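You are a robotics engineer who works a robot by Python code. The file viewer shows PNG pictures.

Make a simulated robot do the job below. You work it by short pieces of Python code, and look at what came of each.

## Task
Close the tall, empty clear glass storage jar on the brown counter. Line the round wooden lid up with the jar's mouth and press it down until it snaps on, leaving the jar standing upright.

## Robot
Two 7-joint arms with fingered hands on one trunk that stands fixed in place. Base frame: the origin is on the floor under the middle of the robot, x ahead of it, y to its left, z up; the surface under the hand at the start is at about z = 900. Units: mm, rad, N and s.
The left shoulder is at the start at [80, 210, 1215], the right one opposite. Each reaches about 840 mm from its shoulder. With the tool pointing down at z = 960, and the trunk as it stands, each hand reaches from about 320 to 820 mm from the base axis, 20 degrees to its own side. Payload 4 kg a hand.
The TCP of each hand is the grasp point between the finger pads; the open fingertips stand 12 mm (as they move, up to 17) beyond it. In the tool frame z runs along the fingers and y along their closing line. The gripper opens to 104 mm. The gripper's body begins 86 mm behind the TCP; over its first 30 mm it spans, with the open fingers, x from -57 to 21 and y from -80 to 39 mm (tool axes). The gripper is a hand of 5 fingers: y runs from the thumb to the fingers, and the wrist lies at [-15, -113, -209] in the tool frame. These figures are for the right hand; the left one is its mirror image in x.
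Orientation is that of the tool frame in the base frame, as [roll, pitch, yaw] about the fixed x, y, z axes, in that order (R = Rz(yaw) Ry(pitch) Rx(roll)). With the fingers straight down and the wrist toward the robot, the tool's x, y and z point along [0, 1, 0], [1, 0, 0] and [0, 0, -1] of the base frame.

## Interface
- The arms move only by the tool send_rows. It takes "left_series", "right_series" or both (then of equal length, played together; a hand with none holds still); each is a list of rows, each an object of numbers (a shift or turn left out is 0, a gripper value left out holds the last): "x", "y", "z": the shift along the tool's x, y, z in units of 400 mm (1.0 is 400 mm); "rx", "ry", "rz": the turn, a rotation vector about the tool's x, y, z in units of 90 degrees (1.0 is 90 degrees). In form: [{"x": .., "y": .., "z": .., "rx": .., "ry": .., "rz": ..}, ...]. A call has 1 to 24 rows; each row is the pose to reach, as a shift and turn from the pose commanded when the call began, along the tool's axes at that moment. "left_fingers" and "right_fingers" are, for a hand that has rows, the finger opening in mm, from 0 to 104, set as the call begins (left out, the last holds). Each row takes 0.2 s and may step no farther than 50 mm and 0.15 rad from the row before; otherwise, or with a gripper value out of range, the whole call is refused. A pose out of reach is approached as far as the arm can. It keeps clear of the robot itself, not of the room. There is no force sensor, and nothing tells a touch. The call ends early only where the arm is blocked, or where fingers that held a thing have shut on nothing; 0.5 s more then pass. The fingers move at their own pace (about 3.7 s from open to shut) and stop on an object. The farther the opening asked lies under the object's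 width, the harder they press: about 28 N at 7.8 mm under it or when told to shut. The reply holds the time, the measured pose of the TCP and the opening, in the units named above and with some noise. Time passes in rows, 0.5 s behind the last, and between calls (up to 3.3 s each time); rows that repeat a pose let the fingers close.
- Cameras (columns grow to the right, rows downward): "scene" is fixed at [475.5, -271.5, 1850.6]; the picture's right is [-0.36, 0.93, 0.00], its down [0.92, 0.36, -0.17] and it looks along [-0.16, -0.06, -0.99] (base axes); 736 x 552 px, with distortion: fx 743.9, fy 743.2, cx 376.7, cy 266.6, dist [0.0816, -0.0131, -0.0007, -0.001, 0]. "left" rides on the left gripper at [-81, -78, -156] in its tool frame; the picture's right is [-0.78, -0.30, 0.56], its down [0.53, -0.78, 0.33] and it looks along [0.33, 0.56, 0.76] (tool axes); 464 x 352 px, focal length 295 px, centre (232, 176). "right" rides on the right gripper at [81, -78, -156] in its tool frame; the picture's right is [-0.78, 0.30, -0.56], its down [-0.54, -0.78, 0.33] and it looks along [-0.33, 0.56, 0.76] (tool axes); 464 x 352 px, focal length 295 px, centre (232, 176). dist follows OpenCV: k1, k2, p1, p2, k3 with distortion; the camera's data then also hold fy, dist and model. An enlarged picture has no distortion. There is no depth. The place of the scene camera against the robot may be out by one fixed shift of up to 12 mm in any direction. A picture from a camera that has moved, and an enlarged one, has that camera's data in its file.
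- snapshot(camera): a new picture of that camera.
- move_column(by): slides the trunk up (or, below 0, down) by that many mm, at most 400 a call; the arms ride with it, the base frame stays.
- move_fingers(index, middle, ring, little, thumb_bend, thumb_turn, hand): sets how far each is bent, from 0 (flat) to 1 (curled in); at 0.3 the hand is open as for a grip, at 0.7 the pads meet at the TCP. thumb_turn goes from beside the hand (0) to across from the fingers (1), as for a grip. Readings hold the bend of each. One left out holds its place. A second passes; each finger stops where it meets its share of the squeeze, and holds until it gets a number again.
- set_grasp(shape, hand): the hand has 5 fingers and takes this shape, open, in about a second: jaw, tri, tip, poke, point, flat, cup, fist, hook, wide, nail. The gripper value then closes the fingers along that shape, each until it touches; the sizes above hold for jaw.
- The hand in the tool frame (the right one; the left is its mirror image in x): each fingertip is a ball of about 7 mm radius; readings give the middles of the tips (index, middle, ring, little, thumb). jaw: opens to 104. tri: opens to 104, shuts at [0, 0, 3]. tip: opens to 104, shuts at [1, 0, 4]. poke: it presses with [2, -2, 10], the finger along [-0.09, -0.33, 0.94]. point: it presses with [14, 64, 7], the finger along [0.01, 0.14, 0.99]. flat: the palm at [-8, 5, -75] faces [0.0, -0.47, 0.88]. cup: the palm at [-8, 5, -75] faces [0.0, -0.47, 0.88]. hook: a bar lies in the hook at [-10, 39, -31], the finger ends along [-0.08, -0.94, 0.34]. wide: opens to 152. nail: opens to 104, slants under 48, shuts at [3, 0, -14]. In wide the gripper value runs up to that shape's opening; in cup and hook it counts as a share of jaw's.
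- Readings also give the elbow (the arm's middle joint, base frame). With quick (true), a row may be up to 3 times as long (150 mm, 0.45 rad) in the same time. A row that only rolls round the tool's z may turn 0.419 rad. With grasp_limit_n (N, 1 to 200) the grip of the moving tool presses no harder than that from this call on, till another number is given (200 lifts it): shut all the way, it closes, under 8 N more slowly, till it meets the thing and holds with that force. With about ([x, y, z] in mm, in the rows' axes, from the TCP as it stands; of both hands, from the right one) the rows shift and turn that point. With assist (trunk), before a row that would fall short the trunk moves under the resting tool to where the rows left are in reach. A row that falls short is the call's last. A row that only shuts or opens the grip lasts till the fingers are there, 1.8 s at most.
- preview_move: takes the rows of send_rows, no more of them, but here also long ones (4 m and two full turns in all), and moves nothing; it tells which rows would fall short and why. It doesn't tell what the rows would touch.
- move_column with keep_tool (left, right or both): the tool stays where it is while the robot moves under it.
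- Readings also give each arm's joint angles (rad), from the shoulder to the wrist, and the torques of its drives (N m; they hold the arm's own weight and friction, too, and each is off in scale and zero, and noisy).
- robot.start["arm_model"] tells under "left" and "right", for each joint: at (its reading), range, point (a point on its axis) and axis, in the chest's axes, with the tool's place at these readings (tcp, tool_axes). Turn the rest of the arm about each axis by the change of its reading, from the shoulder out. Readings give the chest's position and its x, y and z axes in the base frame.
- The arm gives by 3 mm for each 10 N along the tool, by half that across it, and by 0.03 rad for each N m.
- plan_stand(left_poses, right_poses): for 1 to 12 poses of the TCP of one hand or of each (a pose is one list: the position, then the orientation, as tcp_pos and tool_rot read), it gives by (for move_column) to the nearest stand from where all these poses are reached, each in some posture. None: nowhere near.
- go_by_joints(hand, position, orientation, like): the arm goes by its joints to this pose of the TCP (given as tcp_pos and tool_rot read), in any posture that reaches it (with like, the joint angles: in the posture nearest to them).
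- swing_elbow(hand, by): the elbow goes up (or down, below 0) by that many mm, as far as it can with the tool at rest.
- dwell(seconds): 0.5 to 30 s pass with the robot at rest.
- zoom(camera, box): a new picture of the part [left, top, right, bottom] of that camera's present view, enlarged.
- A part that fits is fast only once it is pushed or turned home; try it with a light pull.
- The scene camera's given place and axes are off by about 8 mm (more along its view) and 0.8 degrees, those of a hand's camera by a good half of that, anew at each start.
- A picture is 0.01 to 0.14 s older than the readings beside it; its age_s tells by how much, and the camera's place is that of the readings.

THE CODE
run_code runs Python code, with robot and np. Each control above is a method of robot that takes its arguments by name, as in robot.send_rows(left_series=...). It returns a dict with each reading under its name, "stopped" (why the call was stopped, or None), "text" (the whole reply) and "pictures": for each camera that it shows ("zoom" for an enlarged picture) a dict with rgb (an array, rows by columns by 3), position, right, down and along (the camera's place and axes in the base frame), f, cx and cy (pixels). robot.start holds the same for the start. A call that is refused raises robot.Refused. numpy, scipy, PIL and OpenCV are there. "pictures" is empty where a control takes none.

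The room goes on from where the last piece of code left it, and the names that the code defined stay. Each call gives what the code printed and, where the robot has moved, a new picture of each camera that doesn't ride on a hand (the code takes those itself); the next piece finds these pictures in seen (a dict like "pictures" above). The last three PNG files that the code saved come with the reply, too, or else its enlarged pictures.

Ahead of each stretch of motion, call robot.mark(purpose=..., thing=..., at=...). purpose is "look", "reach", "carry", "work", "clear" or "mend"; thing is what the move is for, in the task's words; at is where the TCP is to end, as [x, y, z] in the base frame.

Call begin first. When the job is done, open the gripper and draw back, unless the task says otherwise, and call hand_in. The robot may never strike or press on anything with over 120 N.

Request:
begin()

```text
The code runs in /workdir/runs/start0.
time_s: 0.0
left_tcp_pos: [485.8, -91.7, 1255.1]
left_tool_rot: [-3.138, -0.002, 1.571]
left_grip_width: 103.8
left_shape: jaw
left_bend: [0.3, 0.3, 0.3, 0.3, 0.3, 0.97]
left_fingertips: [[-5.7, 57.5, 2.7], [11.0, 58.9, 3.8], [26.8, 59.6, 0.0], [42.8, 57.8, -19.0], [0.7, -58.8, 1.9]]
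left_joint angles: [-0.199, 1.861, -0.998, 1.176, 0.922, -2.014, 1.1]
left_joint torques: [-0.92, 15.54, 6.14, 0.14, -0.47, 0.15, 0.14]
left_elbow: [366.9, 169.5, 1289.3]
right_tcp_pos: [328.6, -494.1, 1234.7]
right_tool_rot: [-3.14, -0.004, 1.57]
right_grip_width: 103.8
right_shape: jaw
right_bend: [0.3, 0.3, 0.3, 0.3, 0.3, 0.97]
right_fingertips: [[6.0, 58.5, 3.2], [-12.0, 59.9, 4.0], [-28.0, 58.6, -0.1], [-42.4, 57.0, -19.0], [0.2, -59.1, 2.4]]
right_joint angles: [1.56, 1.508, -0.48, 1.564, 1.504, -2.012, -0.066]
right_joint torques: [0.33, 10.01, 3.56, -0.91, 0.09, 0.78, -0.02]
right_elbow: [75.1, -506.2, 1177.0]
trunk travel left (down, up): [-590.0, 250.0]
chest position: [3.2, -1.7, 1214.9]
chest axes: [[1.0, 0.0, -0.0021], [0.0, 1.0, 0.0018], [0.0021, -0.0018, 1.0]]
at 0 s; pictures: scene
```

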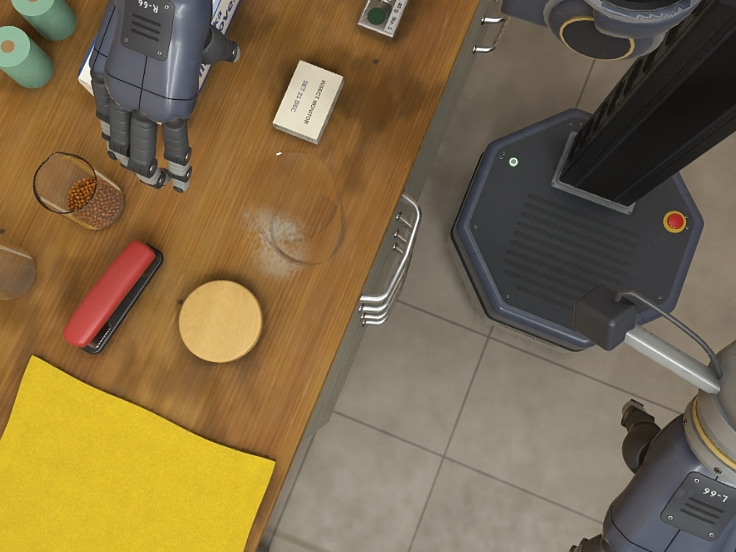

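```python
import json
from PIL import Image
print(robot.start.keys())
p=robot.start['pictures']['scene']
print({k:v for k,v in p.items() if k!='rgb'})
z1=robot.zoom(camera='scene',box=[160,120,380,380])
print(z1['text'])
print({k:v for k,v in z1['pictures']['zoom'].items() if k!='rgb'}, z1['pictures']['zoom']['rgb'].shape)
r=robot.snapshot(camera='right'); l=robot.snapshot(camera='left')
Image.fromarray(z1['pictures']['zoom']['rgb']).save('z1.png')
Image.fromarray(r['pictures']['right']['rgb']).resize((928,704)).save('r.png')
Image.fromarray(l['pictures']['left']['rgb']).resize((928,704)).save('l.png')
print(json.dumps(robot.start['arm_model']))
```

```text
dict_keys(['stopped', 'text', 'time_s', 'left_tcp_pos', 'left_tool_rot', 'left_grip_width', 'left_shape', 'left_bend', 'left_fingertips', 'left_joint angles', 'left_joint torques', 'left_elbow', 'right_tcp_pos', 'right_tool_rot', 'right_grip_width', 'right_shape', 'right_bend', 'right_fingertips', 'right_joint angles', 'right_joint torques', 'right_elbow', 'trunk travel left (down, up)', 'chest position', 'chest axes', 'pictures', 'arm_model'])
{'position': array([ 475.5, -271.5, 1850.6]), 'right': array([-0.3643,  0.9313,  0.    ]), 'down': array([ 0.9182,  0.3592, -0.1669]), 'along': array([-0.1555, -0.0608, -0.986 ]), 'f': 743.9, 'cx': 376.7, 'cy': 266.6, 'fy': 743.2, 'dist': array([ 0.0816, -0.0131, -0.0007, -0.001 ,  0.    ]), 'model': 'radial', 'age_s': 0.061}
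2.12 times; it has an f, cx and cy of its own
{'position': array([ 475.5, -271.5, 1850.6]), 'right': array([-0.3643,  0.9313,  0.    ]), 'down': array([ 0.9182,  0.3592, -0.1669]), 'along': array([-0.1555, -0.0608, -0.986 ]), 'f': 1577.8, 'cx': 592.4, 'cy': 309.9, 'age_s': 0.061} (550, 736, 3)
{"left": {"at": [-0.19809, 1.86017, -0.99763, 1.17583, 0.92241, -2.01411, 1.09973], "range": [[-1.8675, 1.8675], [-1.15192, 2.16421], [-2.56563, 2.56563], [0.03491, 2.56563], [-2.86234, 2.86234], [-2.00713, 2.00713], [-3.00197, 3.00197]], "point": [[77.2, 212.4, 69.9], [77.4, 212.2, -0.1], [161.9, 195.3, 25.8], [365.5, 171.6, 75.8], [352.2, 91.9, 131.2], [366.0, -72.1, 251.8], [408.3, -72.2, 196.1]], "axis": [[-0.0021, 0.0018, 1.0], [-0.1969, -0.9804, 0.0014], [-0.9391, 0.1882, -0.2877], [0.13, -0.5804, -0.8039], [-0.0676, 0.8037, -0.5912], [-0.7099, -0.4551, -0.5375], [-0.6043, 0.0016, 0.7968]], "slides": [false, false, false, false, false, false, false], "tcp": [480.1, -87.5, 43.0], "tool_axes": [[-0.0002, 1.0, -0.0021], [1.0, 0.0002, 0.0031], [0.0031, -0.0021, -1.0]]}, "right": {"at": [1.5605, 1.50814, -0.47944, 1.56294, 1.5043, -2.01271, -0.0658], "range": [[-1.8675, 1.8675], [-1.15192, 2.16421], [-2.56563, 2.56563], [0.03491, 2.56563], [-2.86234, 2.86234], [-2.00713, 2.00713], [-3.00197, 3.00197]], "point": [[77.2, -207.6, 70.6], [77.4, -207.8, 0.6], [78.3, -297.6, -4.8], [71.3, -506.2, -35.3], [115.3, -491.7, 51.1], [209.2, -503.3, 231.9], [251.5, -503.5, 176.1]], "axis": [[0.0021, -0.0018, -1.0], [-0.9999, -0.0103, -0.0021], [0.0104, -0.9981, -0.0607], [-0.8879, -0.0371, 0.4586], [0.4601, -0.0569, 0.8861], [-0.0522, -0.998, -0.0369], [0.6044, -0.0022, -0.7966]], "slides": [false, false, false, false, false, false, false], "tcp": [323.4, -488.9, 23.0], "tool_axes": [[-0.0001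, 1.0, -0.0028], [1.0, 0.0001, 0.0033], [0.0033, -0.0028, -1.0]]}}
at 0 s; pictures: z1.png, r.png, l.png
```

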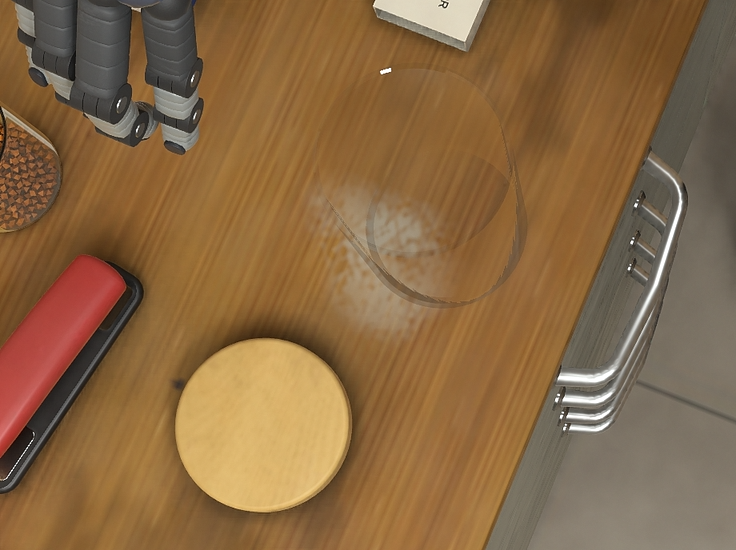

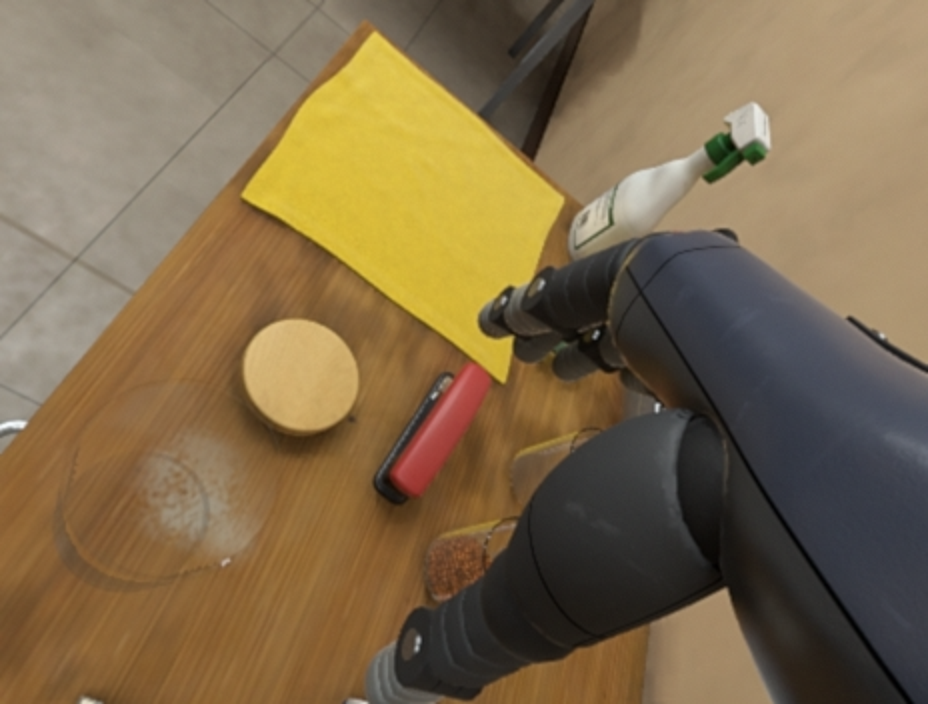

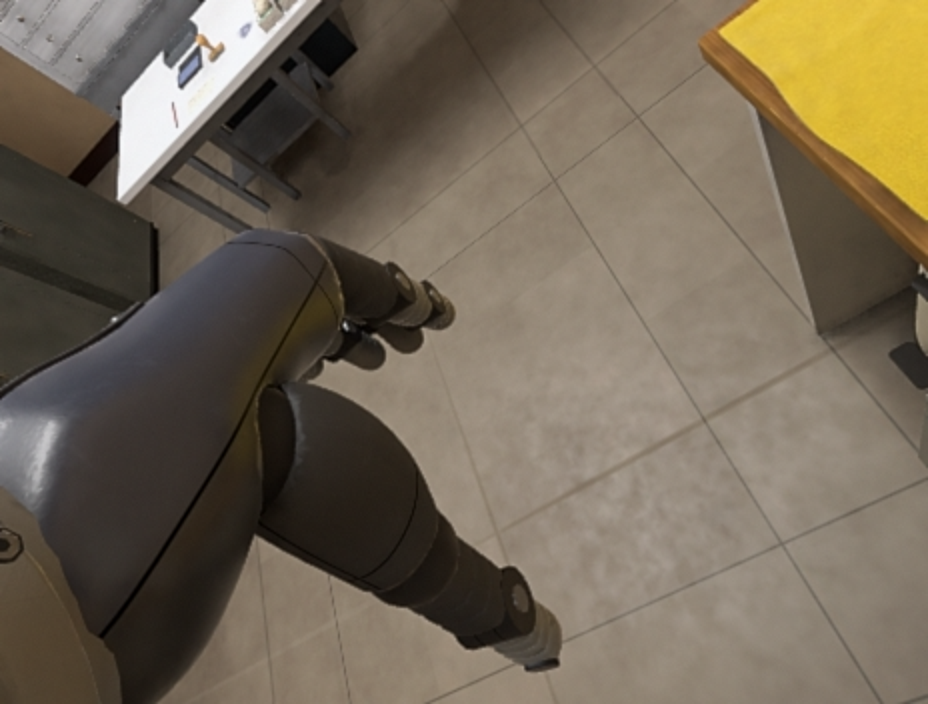

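```python
def zavg(cam,box,n=4):
    ims=[]
    for i in range(n):
        z=robot.zoom(camera=cam,box=box)['pictures']['zoom']
        ims.append(z['rgb'].astype(float))
    z=dict(z); z['avg']=np.mean(ims,0)
    return z
def save(a,name,scale=1):
    im=Image.fromarray(np.clip(a,0,255).astype(np.uint8))
    if scale!=1: im=im.resize((int(im.width*scale),int(im.height*scale)),Image.BICUBIC)
    im.save(name)
def meta(z): return {k:v for k,v in z.items() if k not in('rgb','avg')}
def stretch(a):
    lo=np.percentile(a,0.5,axis=(0,1)); hi=np.percentile(a,99.5,axis=(0,1))
    return (a-lo)/(hi-lo)*255
sj=zavg('scene',[210,140,380,280]); rj=zavg('right',[10,175,160,305]); 
print(meta(sj),sj['rgb'].shape); print(meta(rj),rj['rgb'].shape)
save(stretch(sj['avg']),'sj.png',1.5); save(stretch(rj['avg']),'rj.png',2.4)
rl=zavg('right',[105,150,195,225]); print(meta(rl)); save(rl['avg'],'rl.png',2)
```

```text
{'position': array([ 475.5, -271.5, 1850.6]), 'right': array([-0.3643,  0.9313,  0.    ]), 'down': array([ 0.9182,  0.3592, -0.1669]), 'along': array([-0.1555, -0.0608, -0.986 ]), 'f': 2929.9, 'cx': 688.1, 'cy': 497.7, 'age_s': 0.061} (550, 736, 3)
{'position': array([ 251.6, -410.4, 1389. ]), 'right': array([ 0.2968, -0.7767,  0.5556]), 'down': array([-0.7771, -0.5346, -0.3321]), 'along': array([ 0.555 , -0.3333, -0.7622]), 'f': 799.2, 'cx': 628.2, 'cy': 2.7, 'age_s': 0.024} (352, 464, 3)
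{'position': array([ 251.6, -410.4, 1389. ]), 'right': array([ 0.2968, -0.7767,  0.5556]), 'down': array([-0.7771, -0.5346, -0.3321]), 'along': array([ 0.555 , -0.3333, -0.7622]), 'f': 1385.2, 'cx': 616.9, 'cy': 122.0, 'age_s': 0.024}
at 0 s; pictures: sj.png, rj.png, rl.png
```

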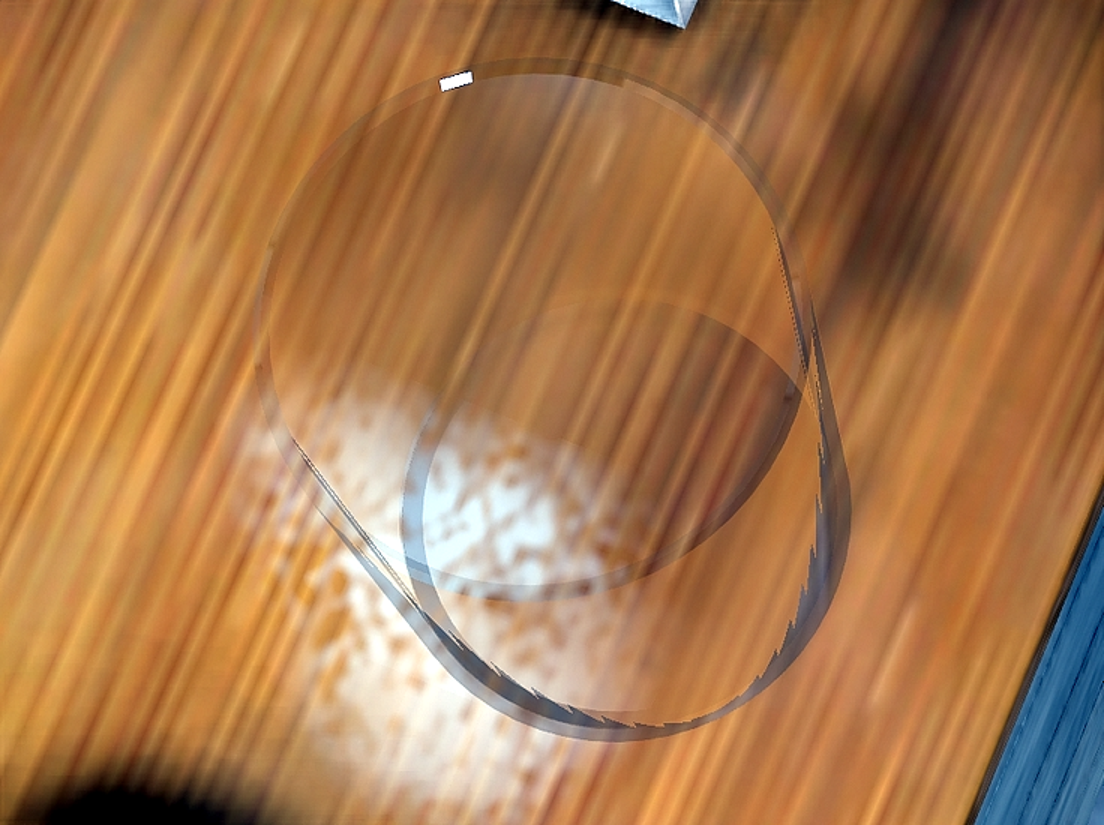

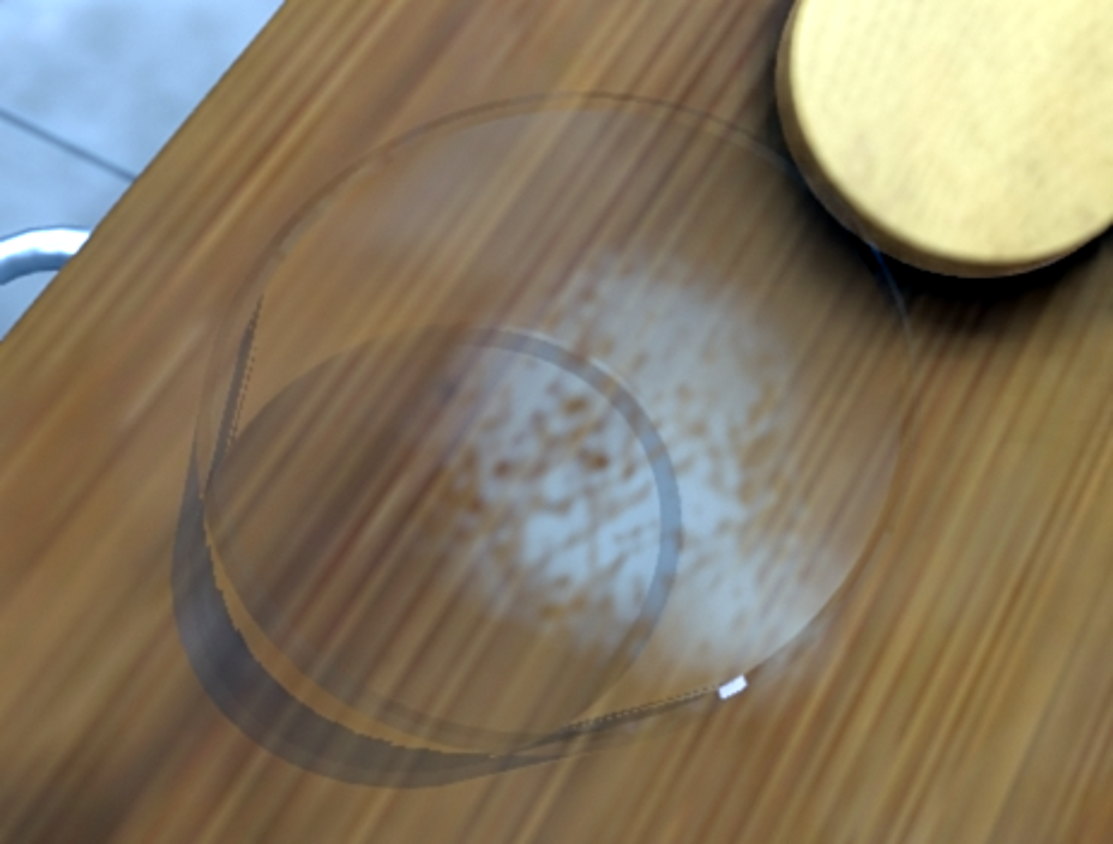

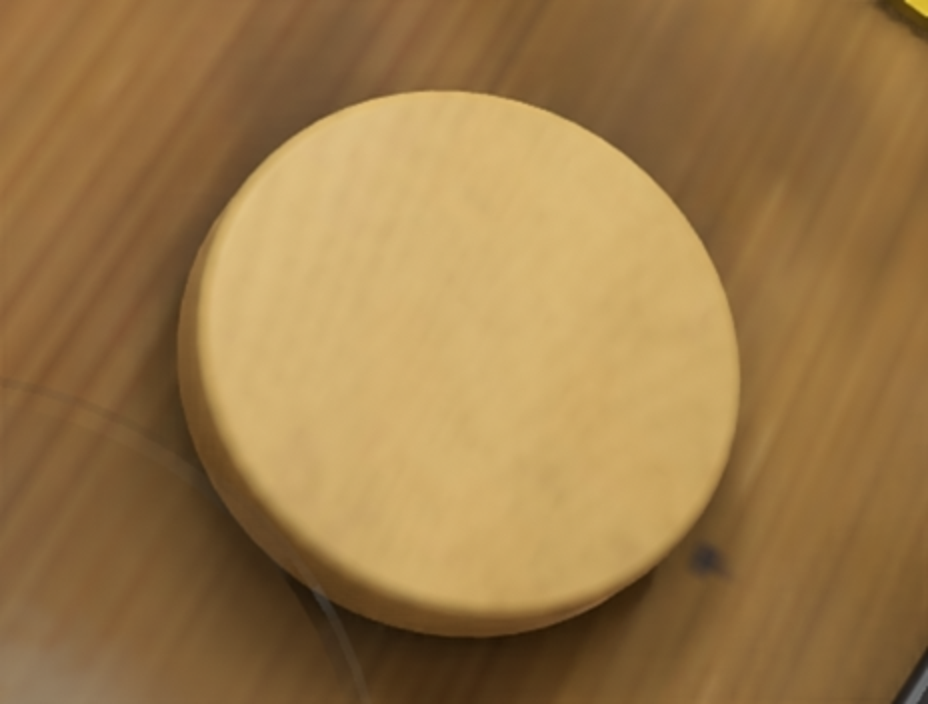

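```python
import cv2
from scipy.optimize import least_squares
from scipy.spatial.transform import Rotation as Rot
def ray(c,u,v):
    d=np.array(c['along'])+(u-c['cx'])/c['f']*np.array(c['right'])+(v-c['cy'])/c.get('fy',c['f'])*np.array(c['down'])
    return d/np.linalg.norm(d)
def onz(c,u,v,z):
    d=ray(c,u,v); p=np.array(c['position']); return p+d*(z-p[2])/d[2]
def proj(c,P):
    Q=np.atleast_2d(P)-np.array(c['position'])
    w=Q@np.array(c['along'])
    return np.stack([c['cx']+c['f']*(Q@np.array(c['right']))/w, c['cy']+c.get('fy',c['f'])*(Q@np.array(c['down']))/w],1)
def circ(x,y,z,r,n=180):
    a=np.linspace(0,2*np.pi,n,endpoint=False); return np.stack([x+r*np.cos(a),y+r*np.sin(a),z+0*a],1)
def fitc(obs,x0):
    def res(q):
        o=[]
        for c,pts in obs:
            for u,v in pts:
                P=onz(c,u,v,q[2]); o.append(np.hypot(P[0]-q[0],P[1]-q[1])-q[3])
        return o
    s=least_squares(res,x0,loss='soft_l1'); return s.x,np.round(s.fun,1)
def fitz(c,pts,z):
    P=np.array([onz(c,u,v,z) for u,v in pts])
    s=least_squares(lambda q:np.hypot(P[:,0]-q[0],P[:,1]-q[1])-q[2],[P[:,0].mean(),P[:,1].mean(),50],loss='soft_l1'); return s.x,np.std(s.fun)
def tri(obs):
    A=np.zeros((3,3));b=np.zeros(3)
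    for c,(u,v) in obs:
        d=ray(c,u,v);M=np.eye(3)-np.outer(d,d);A+=M;b+=M@np.array(c['position'])
    P=np.linalg.solve(A,b)
    return P,[round(float(np.linalg.norm(np.cross(P-np.array(c['position']),ray(c,*uv)))),1) for c,uv in obs]
def us(p,s): return (np.array(p,float)+0.5)/s-0.5
s_rim=us([(540,57),(440,78),(470,69),(700,103),(760,172),(255,350),(262,270),(300,180),(360,118),(400,567),(520,602),(600,592),(700,548),(770,465)],1.5)
r_rim=us([(580,91),(450,113),(350,165),(270,245),(700,108),(785,155),(885,255),(915,350),(912,450),(893,530),(745,692)],2.4)
print('rim',fitc([(sj,s_rim),(rj,r_rim)],[300,-420,1080,65]))
s_base=us([(620,742),(850,510),(400,520),(630,290),(780,675),(500,708),(428,412),(830,600)],1.5)
r_base=us([(410,787),(172,590),(200,690),(300,767),(680,520),(650,420),(570,350),(500,328),(660,620)],2.4)
print('base',fitc([(sj,s_base),(rj,r_base)],[300,-420,900,65]))
sl=zavg('scene',[165,270,280,372]); print(meta(sl)); save(sl['avg'],'sl.png',1.5)
print('glint',tri([(sj,us((456,81),1.5)),(rj,us((733,687),2.4))]))
```

```text
rim (array([ 317.14011693, -429.55097334, 1088.81015794,   49.60931065]), array([ 0.7, -0.1, -0.1,  1.5,  0.1, -0.2, -0. ,  0.6,  0.5, -0.4,  0.5,
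        0.4,  1. ,  0.2, -0.2, -1.3, -2.5, -4. ,  0.9,  0.5,  1.4,  0.2,
       -1.2, -1.4, -4.4]))
base (array([ 318.5102283 , -428.21053357,  934.67140499,   46.87369307]), array([ 0.3,  3.1, -0.8,  4.7,  1.3, -0.4,  0.6,  1.8, -0.4, -3.7, -2.6,
       -1.9,  0.6,  0.1, -1.1, -2.1,  1. ]))
{'position': array([ 475.5, -271.5, 1850.6]), 'right': array([-0.3643,  0.9313,  0.    ]), 'down': array([ 0.9182,  0.3592, -0.1669]), 'along': array([-0.1555, -0.0608, -0.986 ]), 'f': 4023.0, 'cx': 1196.9, 'cy': -18.4, 'age_s': 0.061}
glint (array([ 289.14817207, -455.85761823, 1123.66583696]), [4.7, 4.7])
at 0 s; pictures: sl.png
```

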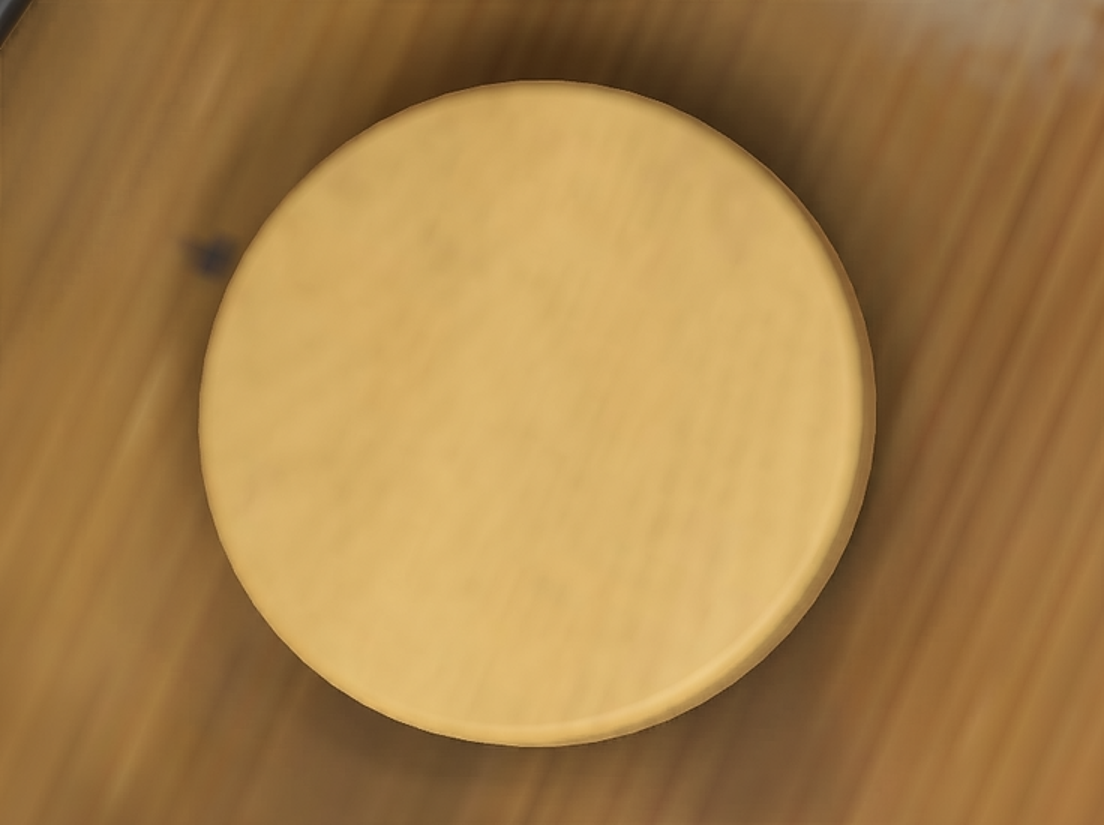

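```python
print('knot',tri([(sl,us((210,256),1.5)),(rl,us((705,560),2))]))
s_lid=us([(540,80),(199,425),(230,280),(330,155),(430,100),(240,590),(330,685),(700,125),(800,215),(858,380),(835,540),(740,660),(560,730)],1.5)
r_lid=us([(440,91),(560,117),(660,195),(740,380),(715,500),(640,570),(490,607),(340,565),(240,460),(204,320),(250,205),(330,117)],2)
print(fitc([(sl,s_lid),(rl,r_lid)],[440,-480,920,50]))
for z in (910,920,930,940): print(z,fitz(sl,s_lid,z),fitz(rl,r_lid,z))
for z in (1060,1080,1100,1120): print(z,fitz(sj,s_rim,z),fitz(rj,r_rim,z))
for z in (890,900,910,920): print(z,fitz(sj,s_base,z),fitz(rj,r_base,z))
sf=zavg('scene',[80,100,220,205]); save(sf['avg'],'sf.png',1.5)
sc=zavg('scene',[0,220,400,520]); save(sc['avg'],'sc.png',1.5)
rc=zavg('right',[100,60,290,270]); save(rc['avg'],'rc.png',2.4)
```

```text
knot (array([ 459.97936001, -537.18200258,  928.91864581]), [1.9, 1.9])
(array([ 463.8437253 , -479.62989827,  948.83664668,   48.43907631]), array([ 1.1,  1. ,  1.1,  1. ,  1. ,  1.8,  1.6,  0.7,  0.8,  0.8,  1.9,
        1.4, -0.1, -0.4, -1. , -2.5, -2.1, -1.3, -2.8, -3.5, -1.9, -1.1,
       -0.6, -2.1, -0.1]))
910 (array([ 463.59591749, -488.58966712,   51.69368605]), np.float64(0.50585177938022)) (array([ 483.03814192, -484.69265038,   50.96860023]), np.float64(0.8088028602004077))
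920 (array([ 463.7214843 , -486.28190017,   51.14368316]), np.float64(0.5003863783410939)) (array([ 478.20629244, -483.14504201,   49.90290505]), np.float64(0.7916009374041114))
930 (array([ 463.84706376, -483.97413257,   50.59368437]), np.float64(0.4949230289356266)) (array([ 473.37444953, -481.59734701,   48.83726268]), np.float64(0.7744145124084886))
940 (array([ 463.97265619, -481.66636417,   50.04368987]), np.float64(0.4894617560502782)) (array([ 468.5426137 , -480.04956156,   47.77167505]), np.float64(0.7572438431968642))
1060 (array([ 310.91232515, -435.21502696,   51.84598189]), np.float64(0.45408449168317166)) (array([ 327.84435621, -432.45183756,   51.0153311 ]), np.float64(0.3220031413026767))
1080 (array([ 315.07535421, -431.07310804,   50.53462771]), np.float64(0.44258665195623725)) (array([ 323.20834313, -431.11110236,   47.91406113]), np.float64(0.3024212180867713))
1100 (array([ 319.23841302, -426.93120801,   49.2232642 ]), np.float64(0.43108975593908266)) (array([ 318.57251245, -429.77040637,   44.81279674]), np.float64(0.282841231643476))
1120 (array([ 323.40150223, -422.78932744,   47.91189097]), np.float64(0.41959378521980706)) (array([ 313.93685971, -428.42974701,   41.71153781]), np.float64(0.2632629107292862))
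890 (array([ 308.45771155, -434.9730696 ,   50.75305781]), np.float64(0.6678562546496548)) (array([ 325.31856588, -432.69865286,   49.87573528]), np.float64(0.17695861326058077))
900 (array([ 310.19385568, -433.27179157,   50.22609502]), np.float64(0.6606441826209639)) (array([ 323.84125905, -432.25172154,   48.87623557]), np.float64(0.1734121525599316))
910 (array([ 311.93006093, -431.5704991 ,   49.69910217]), np.float64(0.6534423879090004)) (array([ 322.36395119, -431.80479386,   47.87673502]), np.float64(0.16986571005303874))
920 (array([ 313.66632836, -429.86919256,   49.17207888]), np.float64(0.6462507949038607)) (array([ 320.8866423 , -431.35786979,   46.87723366]), np.float64(0.166319284832828))
at 0 s; pictures: sf.png, sc.png, rc.png
```

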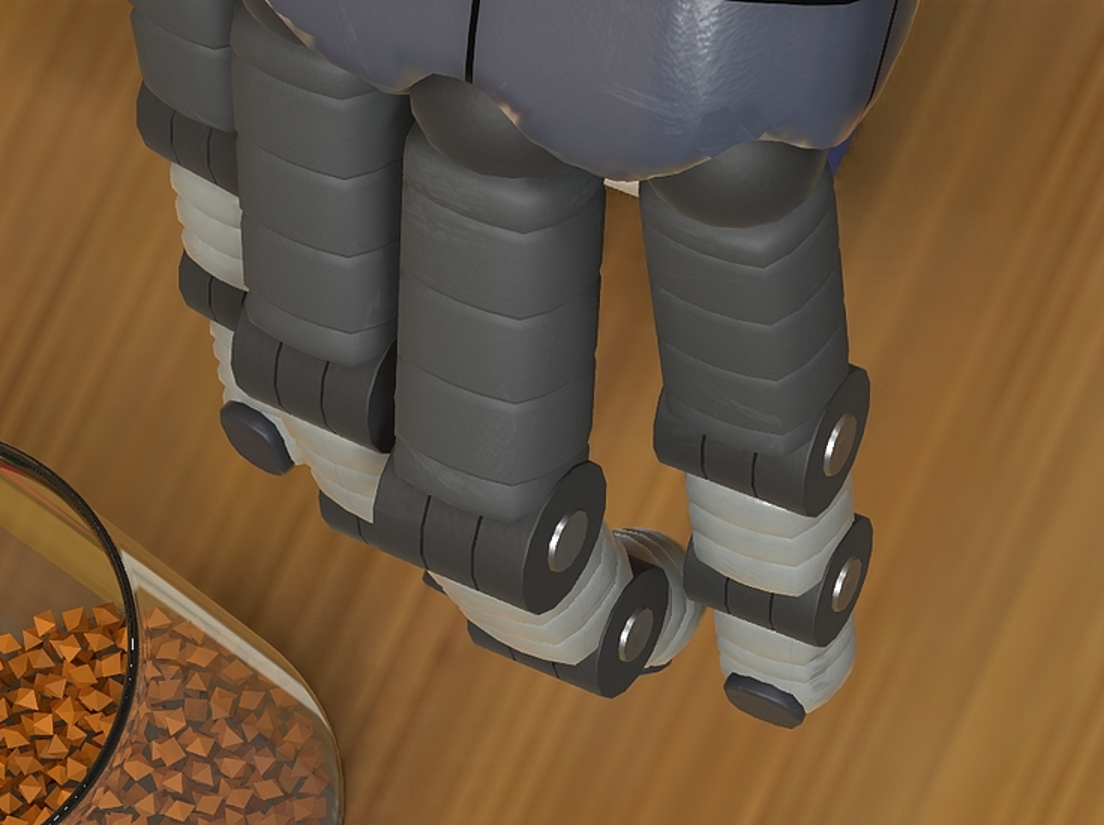

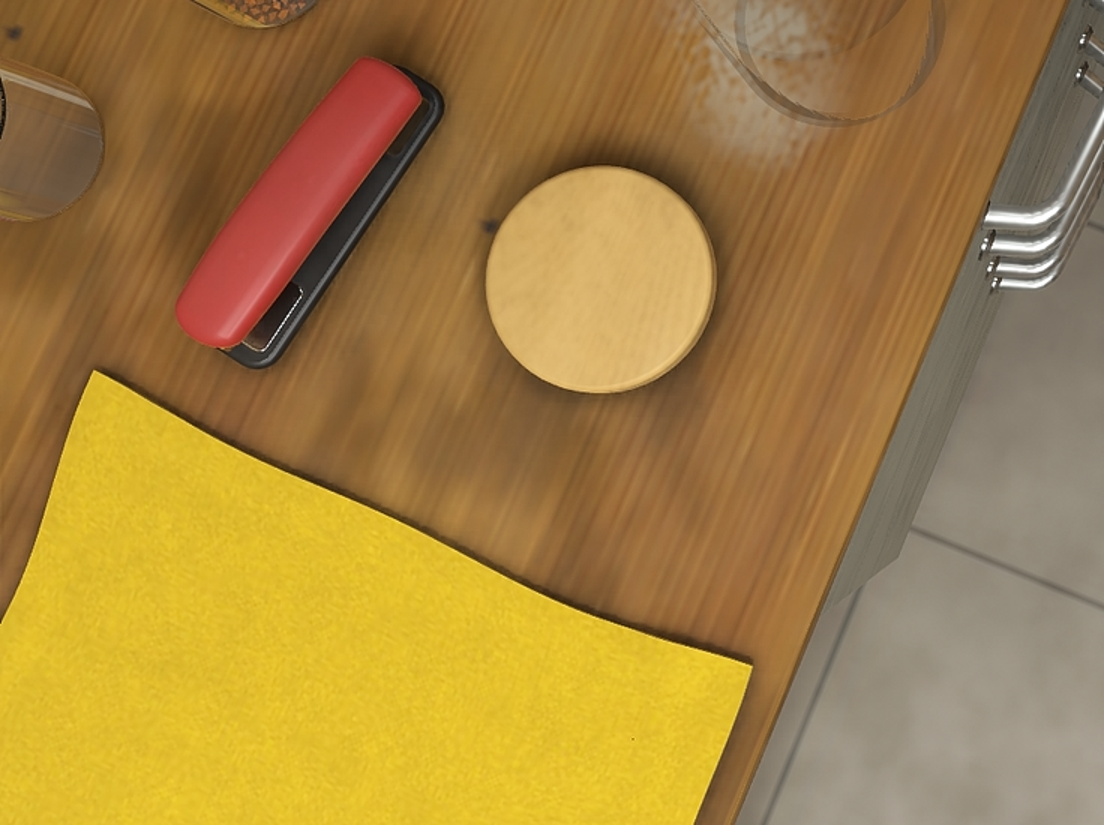

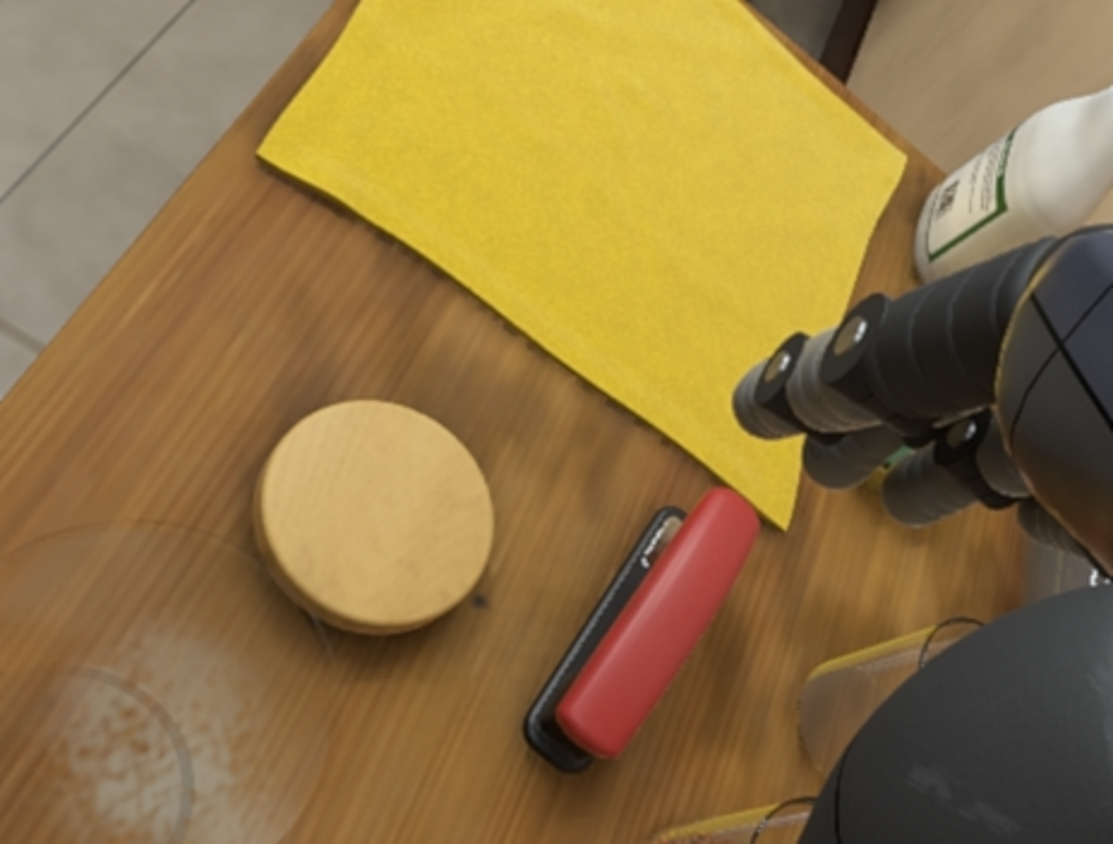

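```python
def tiles(cam,x0,y0,x1,y1,w,h,n=1):
    out=[]
    xs=np.linspace(x0,x1-w,int(np.ceil((x1-x0)/w-1e-6))); ys=np.linspace(y0,y1-h,int(np.ceil((y1-y0)/h-1e-6)))
    for y in ys:
        for x in xs:
            z=zavg(cam,[int(x),int(y),int(x+w),int(y+h)],n); z['cam']=cam; out.append(z)
    return out
def ortho(ts,z,xr,yr,res,fix=lambda c:c):
    X,Y=np.meshgrid(np.arange(xr[0],xr[1],res),np.arange(yr[1],yr[0],-res))
    P=np.stack([X.ravel(),Y.ravel(),np.full(X.size,z)],1)
    acc=np.zeros(X.shape+(3,));W=np.zeros(X.shape)
    for t in ts:
        uv=proj(fix(t),P).reshape(X.shape+(2,)).astype(np.float32)
        im=t['avg'].astype(np.float32);H_,W_=im.shape[:2]
        w=np.clip(np.minimum(np.minimum(uv[...,0],W_-1-uv[...,0]),np.minimum(uv[...,1],H_-1-uv[...,1])),0,30)
        acc+=cv2.remap(im,uv[...,0],uv[...,1],cv2.INTER_LINEAR)*w[...,None];W+=w
    return acc/np.maximum(W,1e-6)[...,None],W>0
import time
t0=time.time()
S0=tiles('scene',0,0,480,552,184,138); R0=tiles('right',0,0,348,352,116,88)
print(time.time()-t0)
xr=(150,800);yr=(-780,-300)
oS,_=ortho(S0,900,xr,yr,0.5); oR,_=ortho(R0,900,xr,yr,0.5)
save(oS,'oS.png'); save(oR,'oR.png')
rf=zavg('right',[230,115,335,200]); save(rf['avg'],'rf.png',2.4)
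rt=zavg('right',[170,290,250,352])
```

```text
7.689726829528809
at 0 s; pictures: oS.png, oR.png, rf.png
```

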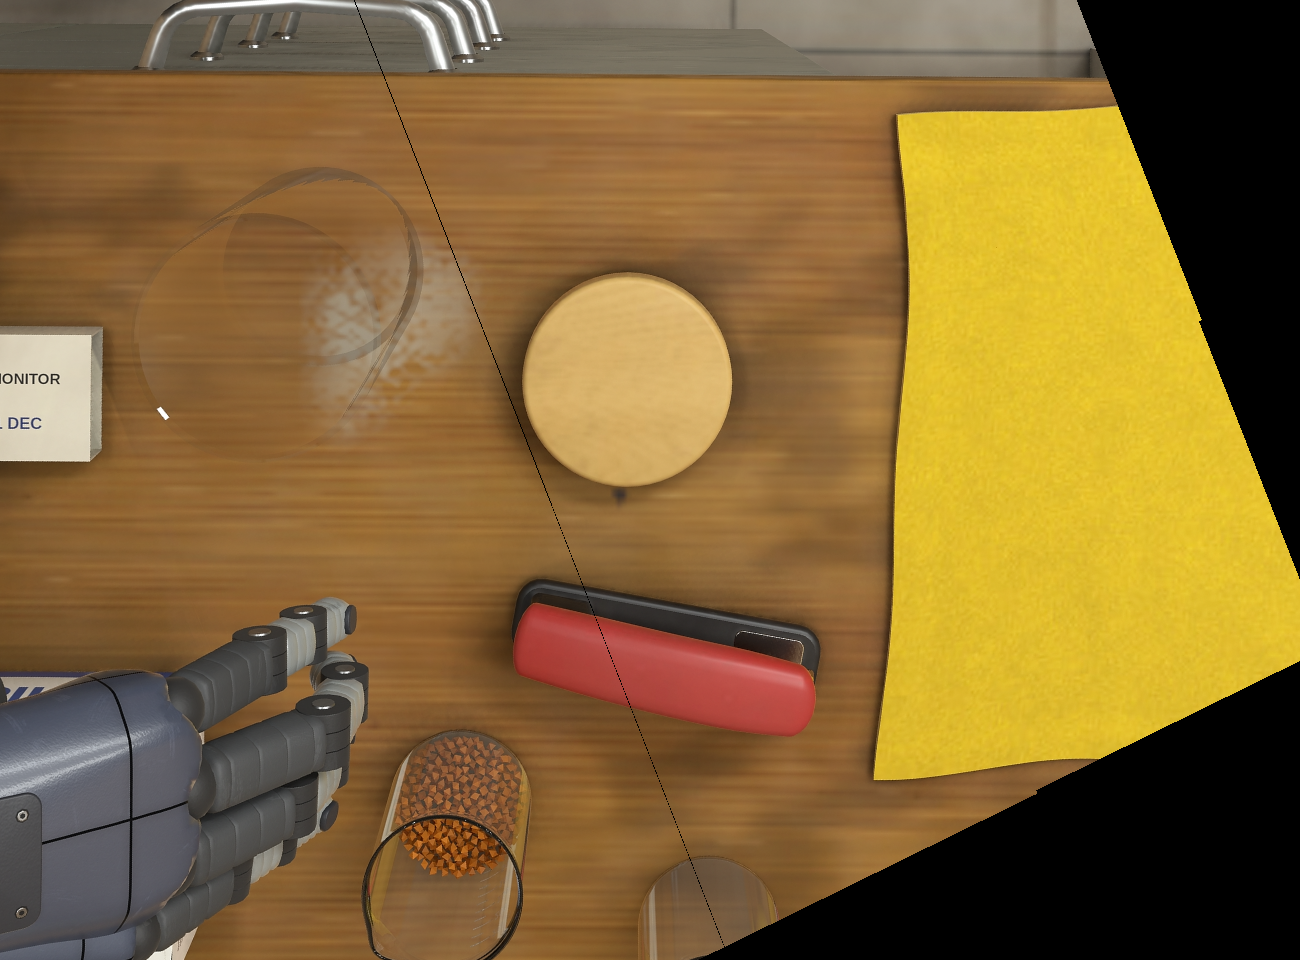

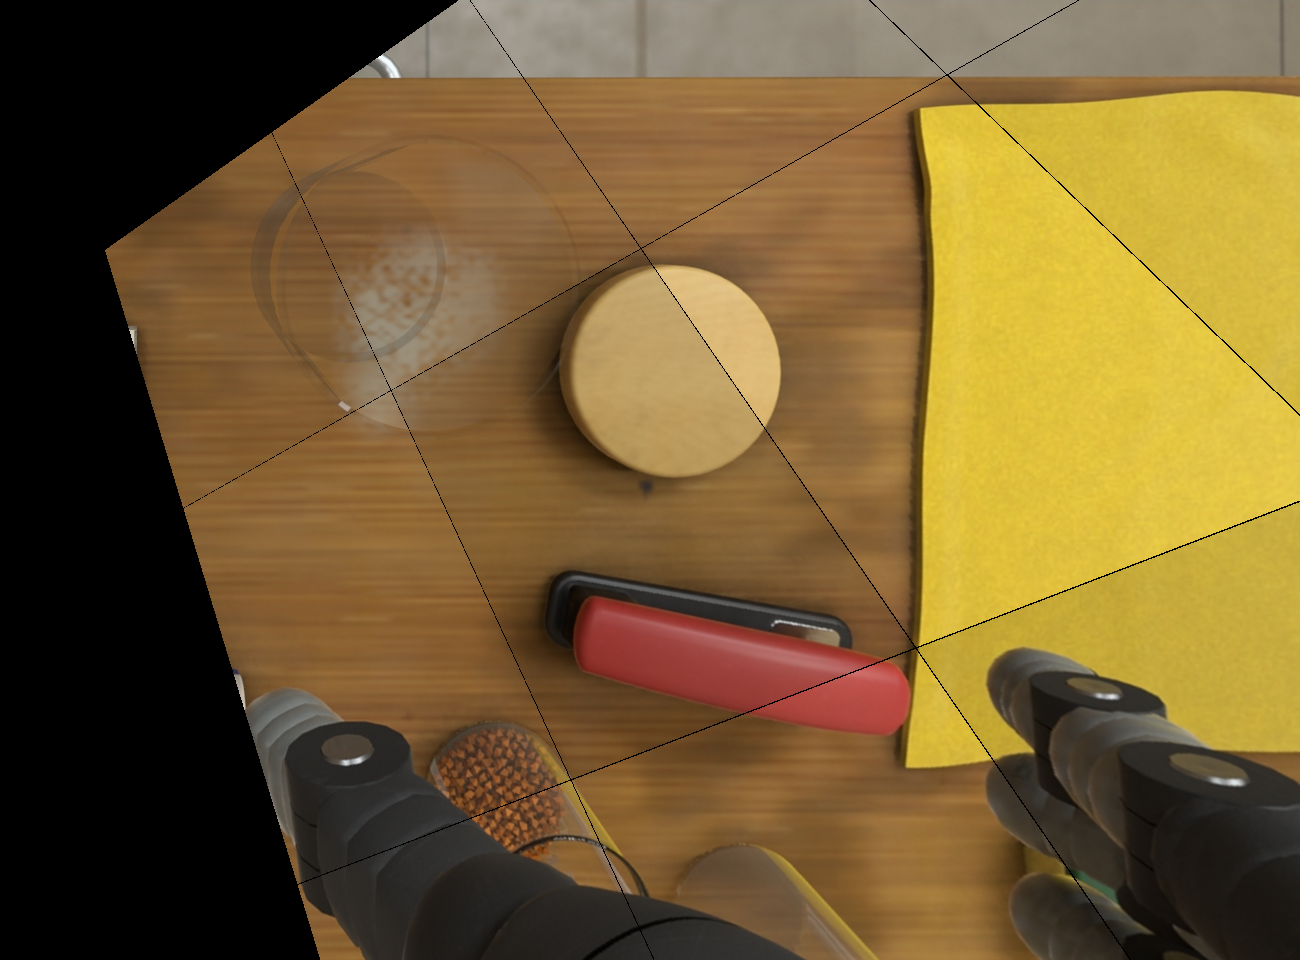

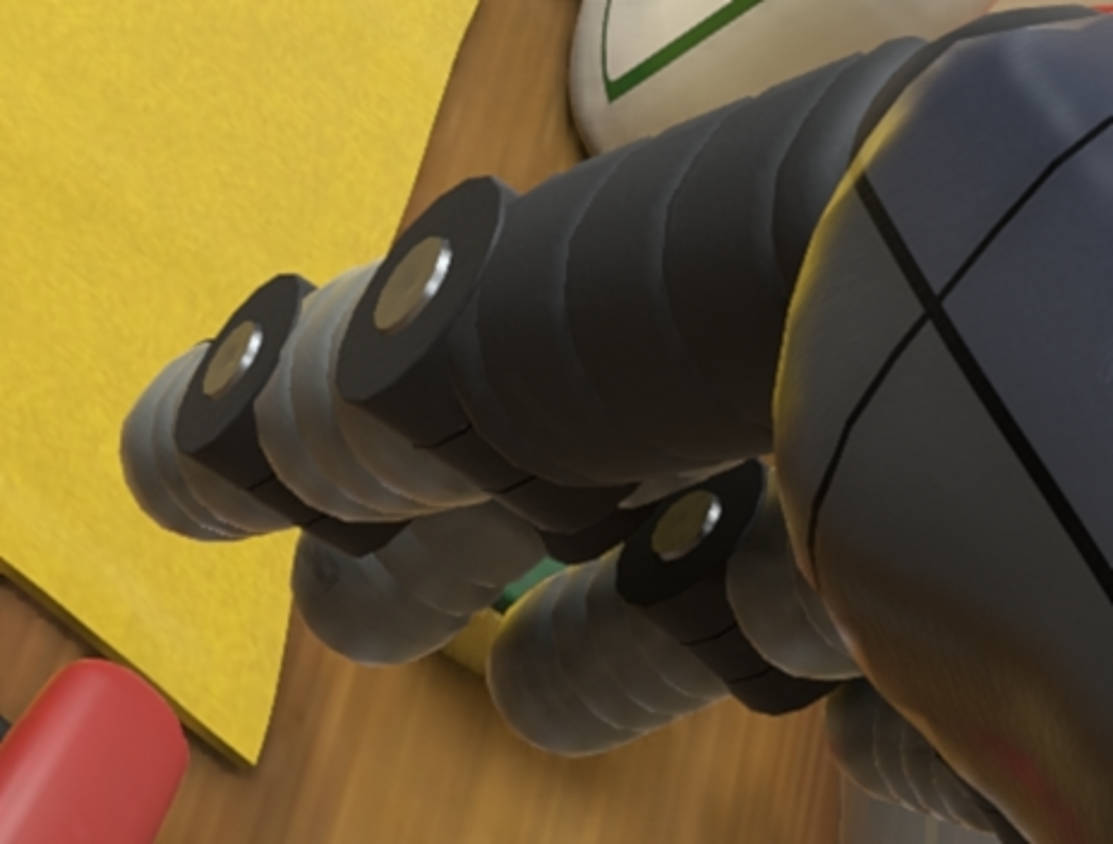

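```python
for z_ in (sj,sl,sf,sc): z_['cam']='scene'
for z_ in (rj,rl,rc,rf,rt): z_['cam']='right'
def hp(a,s1=1.5,s2=12):
    g=np.log(a.mean(2).astype(np.float32)+5); return cv2.GaussianBlur(g,(0,0),s1)-cv2.GaussianBlur(g,(0,0),s2)
def o2w(u,v,z=900,xr=xr,yr=yr,res=0.5): return np.array([xr[0]+u*res,yr[1]-v*res,z])
A=hp(oS);B=hp(oR)
cands=[(350,300),(370,310),(620,510),(500,130),(600,150),(700,140),(800,140),(820,250),(820,380),(800,500),(700,530),(450,520),(350,520),(280,560),(430,620),(230,480),(420,690),(700,790),(800,800)]
M=[]
for u,v in cands:
    h=36 if (u,v) not in[(350,300),(370,310),(620,510)] else 22
    T=A[v-h:v+h,u-h:u+h]; du,dv=26,-5; m=16
    Sx=B[v+dv-h-m:v+dv+h+m,u+du-h-m:u+du+h+m]
    r=cv2.matchTemplate(Sx,T,cv2.TM_CCOEFF_NORMED); j,i=np.unravel_index(r.argmax(),r.shape)
    print((u,v),i-m+du,j-m+dv,round(float(r.max()),2), 'xcurv',round(float(r.max()-0.5*(r[j,max(i-5,0)]+r[j,min(i+5,2*m)])),3))
    M.append((u,v,u+i-m+du,v+j-m+dv,r.max()))
print('pin1',tri([(sf,us((843,446),1.5)),(rf,us((408,284),2.4))]))
print('pin2',tri([(sf,us((849,584),1.5)),(rf,us((229,359),2.4))]))
st=robot.start
def TR(r,h='right'): return np.array(r[h+'_tcp_pos']),Rot.from_euler('xyz',r[h+'_tool_rot']).as_matrix()
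p0,R_0=TR(st)
tips=np.array(st['right_fingertips'])@R_0.T+p0
def overlay(c,scale,pts=[],curves=[],name='o.png',img=None,fix=lambda c:c):
    a=c['avg'] if img is None else img
    im=cv2.resize(np.clip(a,0,255).astype(np.uint8),None,fx=scale,fy=scale,interpolation=cv2.INTER_CUBIC)
    cc=fix(c)
    for P,rad in pts:
        uv=(proj(cc,P)[0]+0.5)*scale-0.5; d=(P-cc['position'])@cc['along']
        cv2.circle(im,tuple(int(round(t)) for t in uv),max(2,int(rad*c['f']/d*scale)),(0,255,0),1)
    for k,C in enumerate(curves):
        col=[(255,0,0),(0,255,255),(0,255,0),(255,0,255),(0,0,255)][k%5]
        for uv in (proj(cc,C)+0.5)*scale-0.5:
            if abs(uv).max()<5000: cv2.circle(im,tuple(int(round(t)) for t in uv),1,col,-1)
    Image.fromarray(im).save(name)
overlay(sf,1.5,[(t,7) for t in tips],name='o1.png'); overlay(rf,2.4,[(t,7) for t in tips],name='o2.png'); overlay(rt,2,[(t,7) for t in tips],name='o3.png')
```

```text
(350, 300) 31 -3 0.85 xcurv 0.46
(370, 310) 30 -3 0.91 xcurv 0.502
(620, 510) 27 -8 0.97 xcurv 0.099
(500, 130) 10 -1 0.27 xcurv 0.017
(600, 150) 42 -2 0.84 xcurv 0.01
(700, 140) 20 -3 0.96 xcurv 0.017
(800, 140) 37 -4 0.22 xcurv 0.01
(820, 250) 21 -6 0.98 xcurv 0.028
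(820, 380) 22 -8 0.98 xcurv 0.052
(800, 500) 26 -10 0.25 xcurv 0.029
(700, 530) 27 -9 0.9 xcurv 0.048
(450, 520) 41 -7 0.23 xcurv 0.021
(350, 520) 29 -6 0.97 xcurv 0.028
(280, 560) 34 -6 0.9 xcurv 0.02
(430, 620) 10 -8 0.68 xcurv 0.12
(230, 480) 37 -5 0.19 xcurv 0.021
(420, 690) 31 -9 0.93 xcurv 0.032
(700, 790) 36 -12 0.52 xcurv 0.018
(800, 800) 27 -13 0.99 xcurv 0.022
pin1 (array([ 359.55687797, -472.52632164, 1284.55719644]), [3.4, 3.4])
pin2 (array([ 368.06057378, -474.4572728 , 1261.74816435]), [3.1, 3.1])
at 0 s; pictures: o1.png, o2.png, o3.png
```

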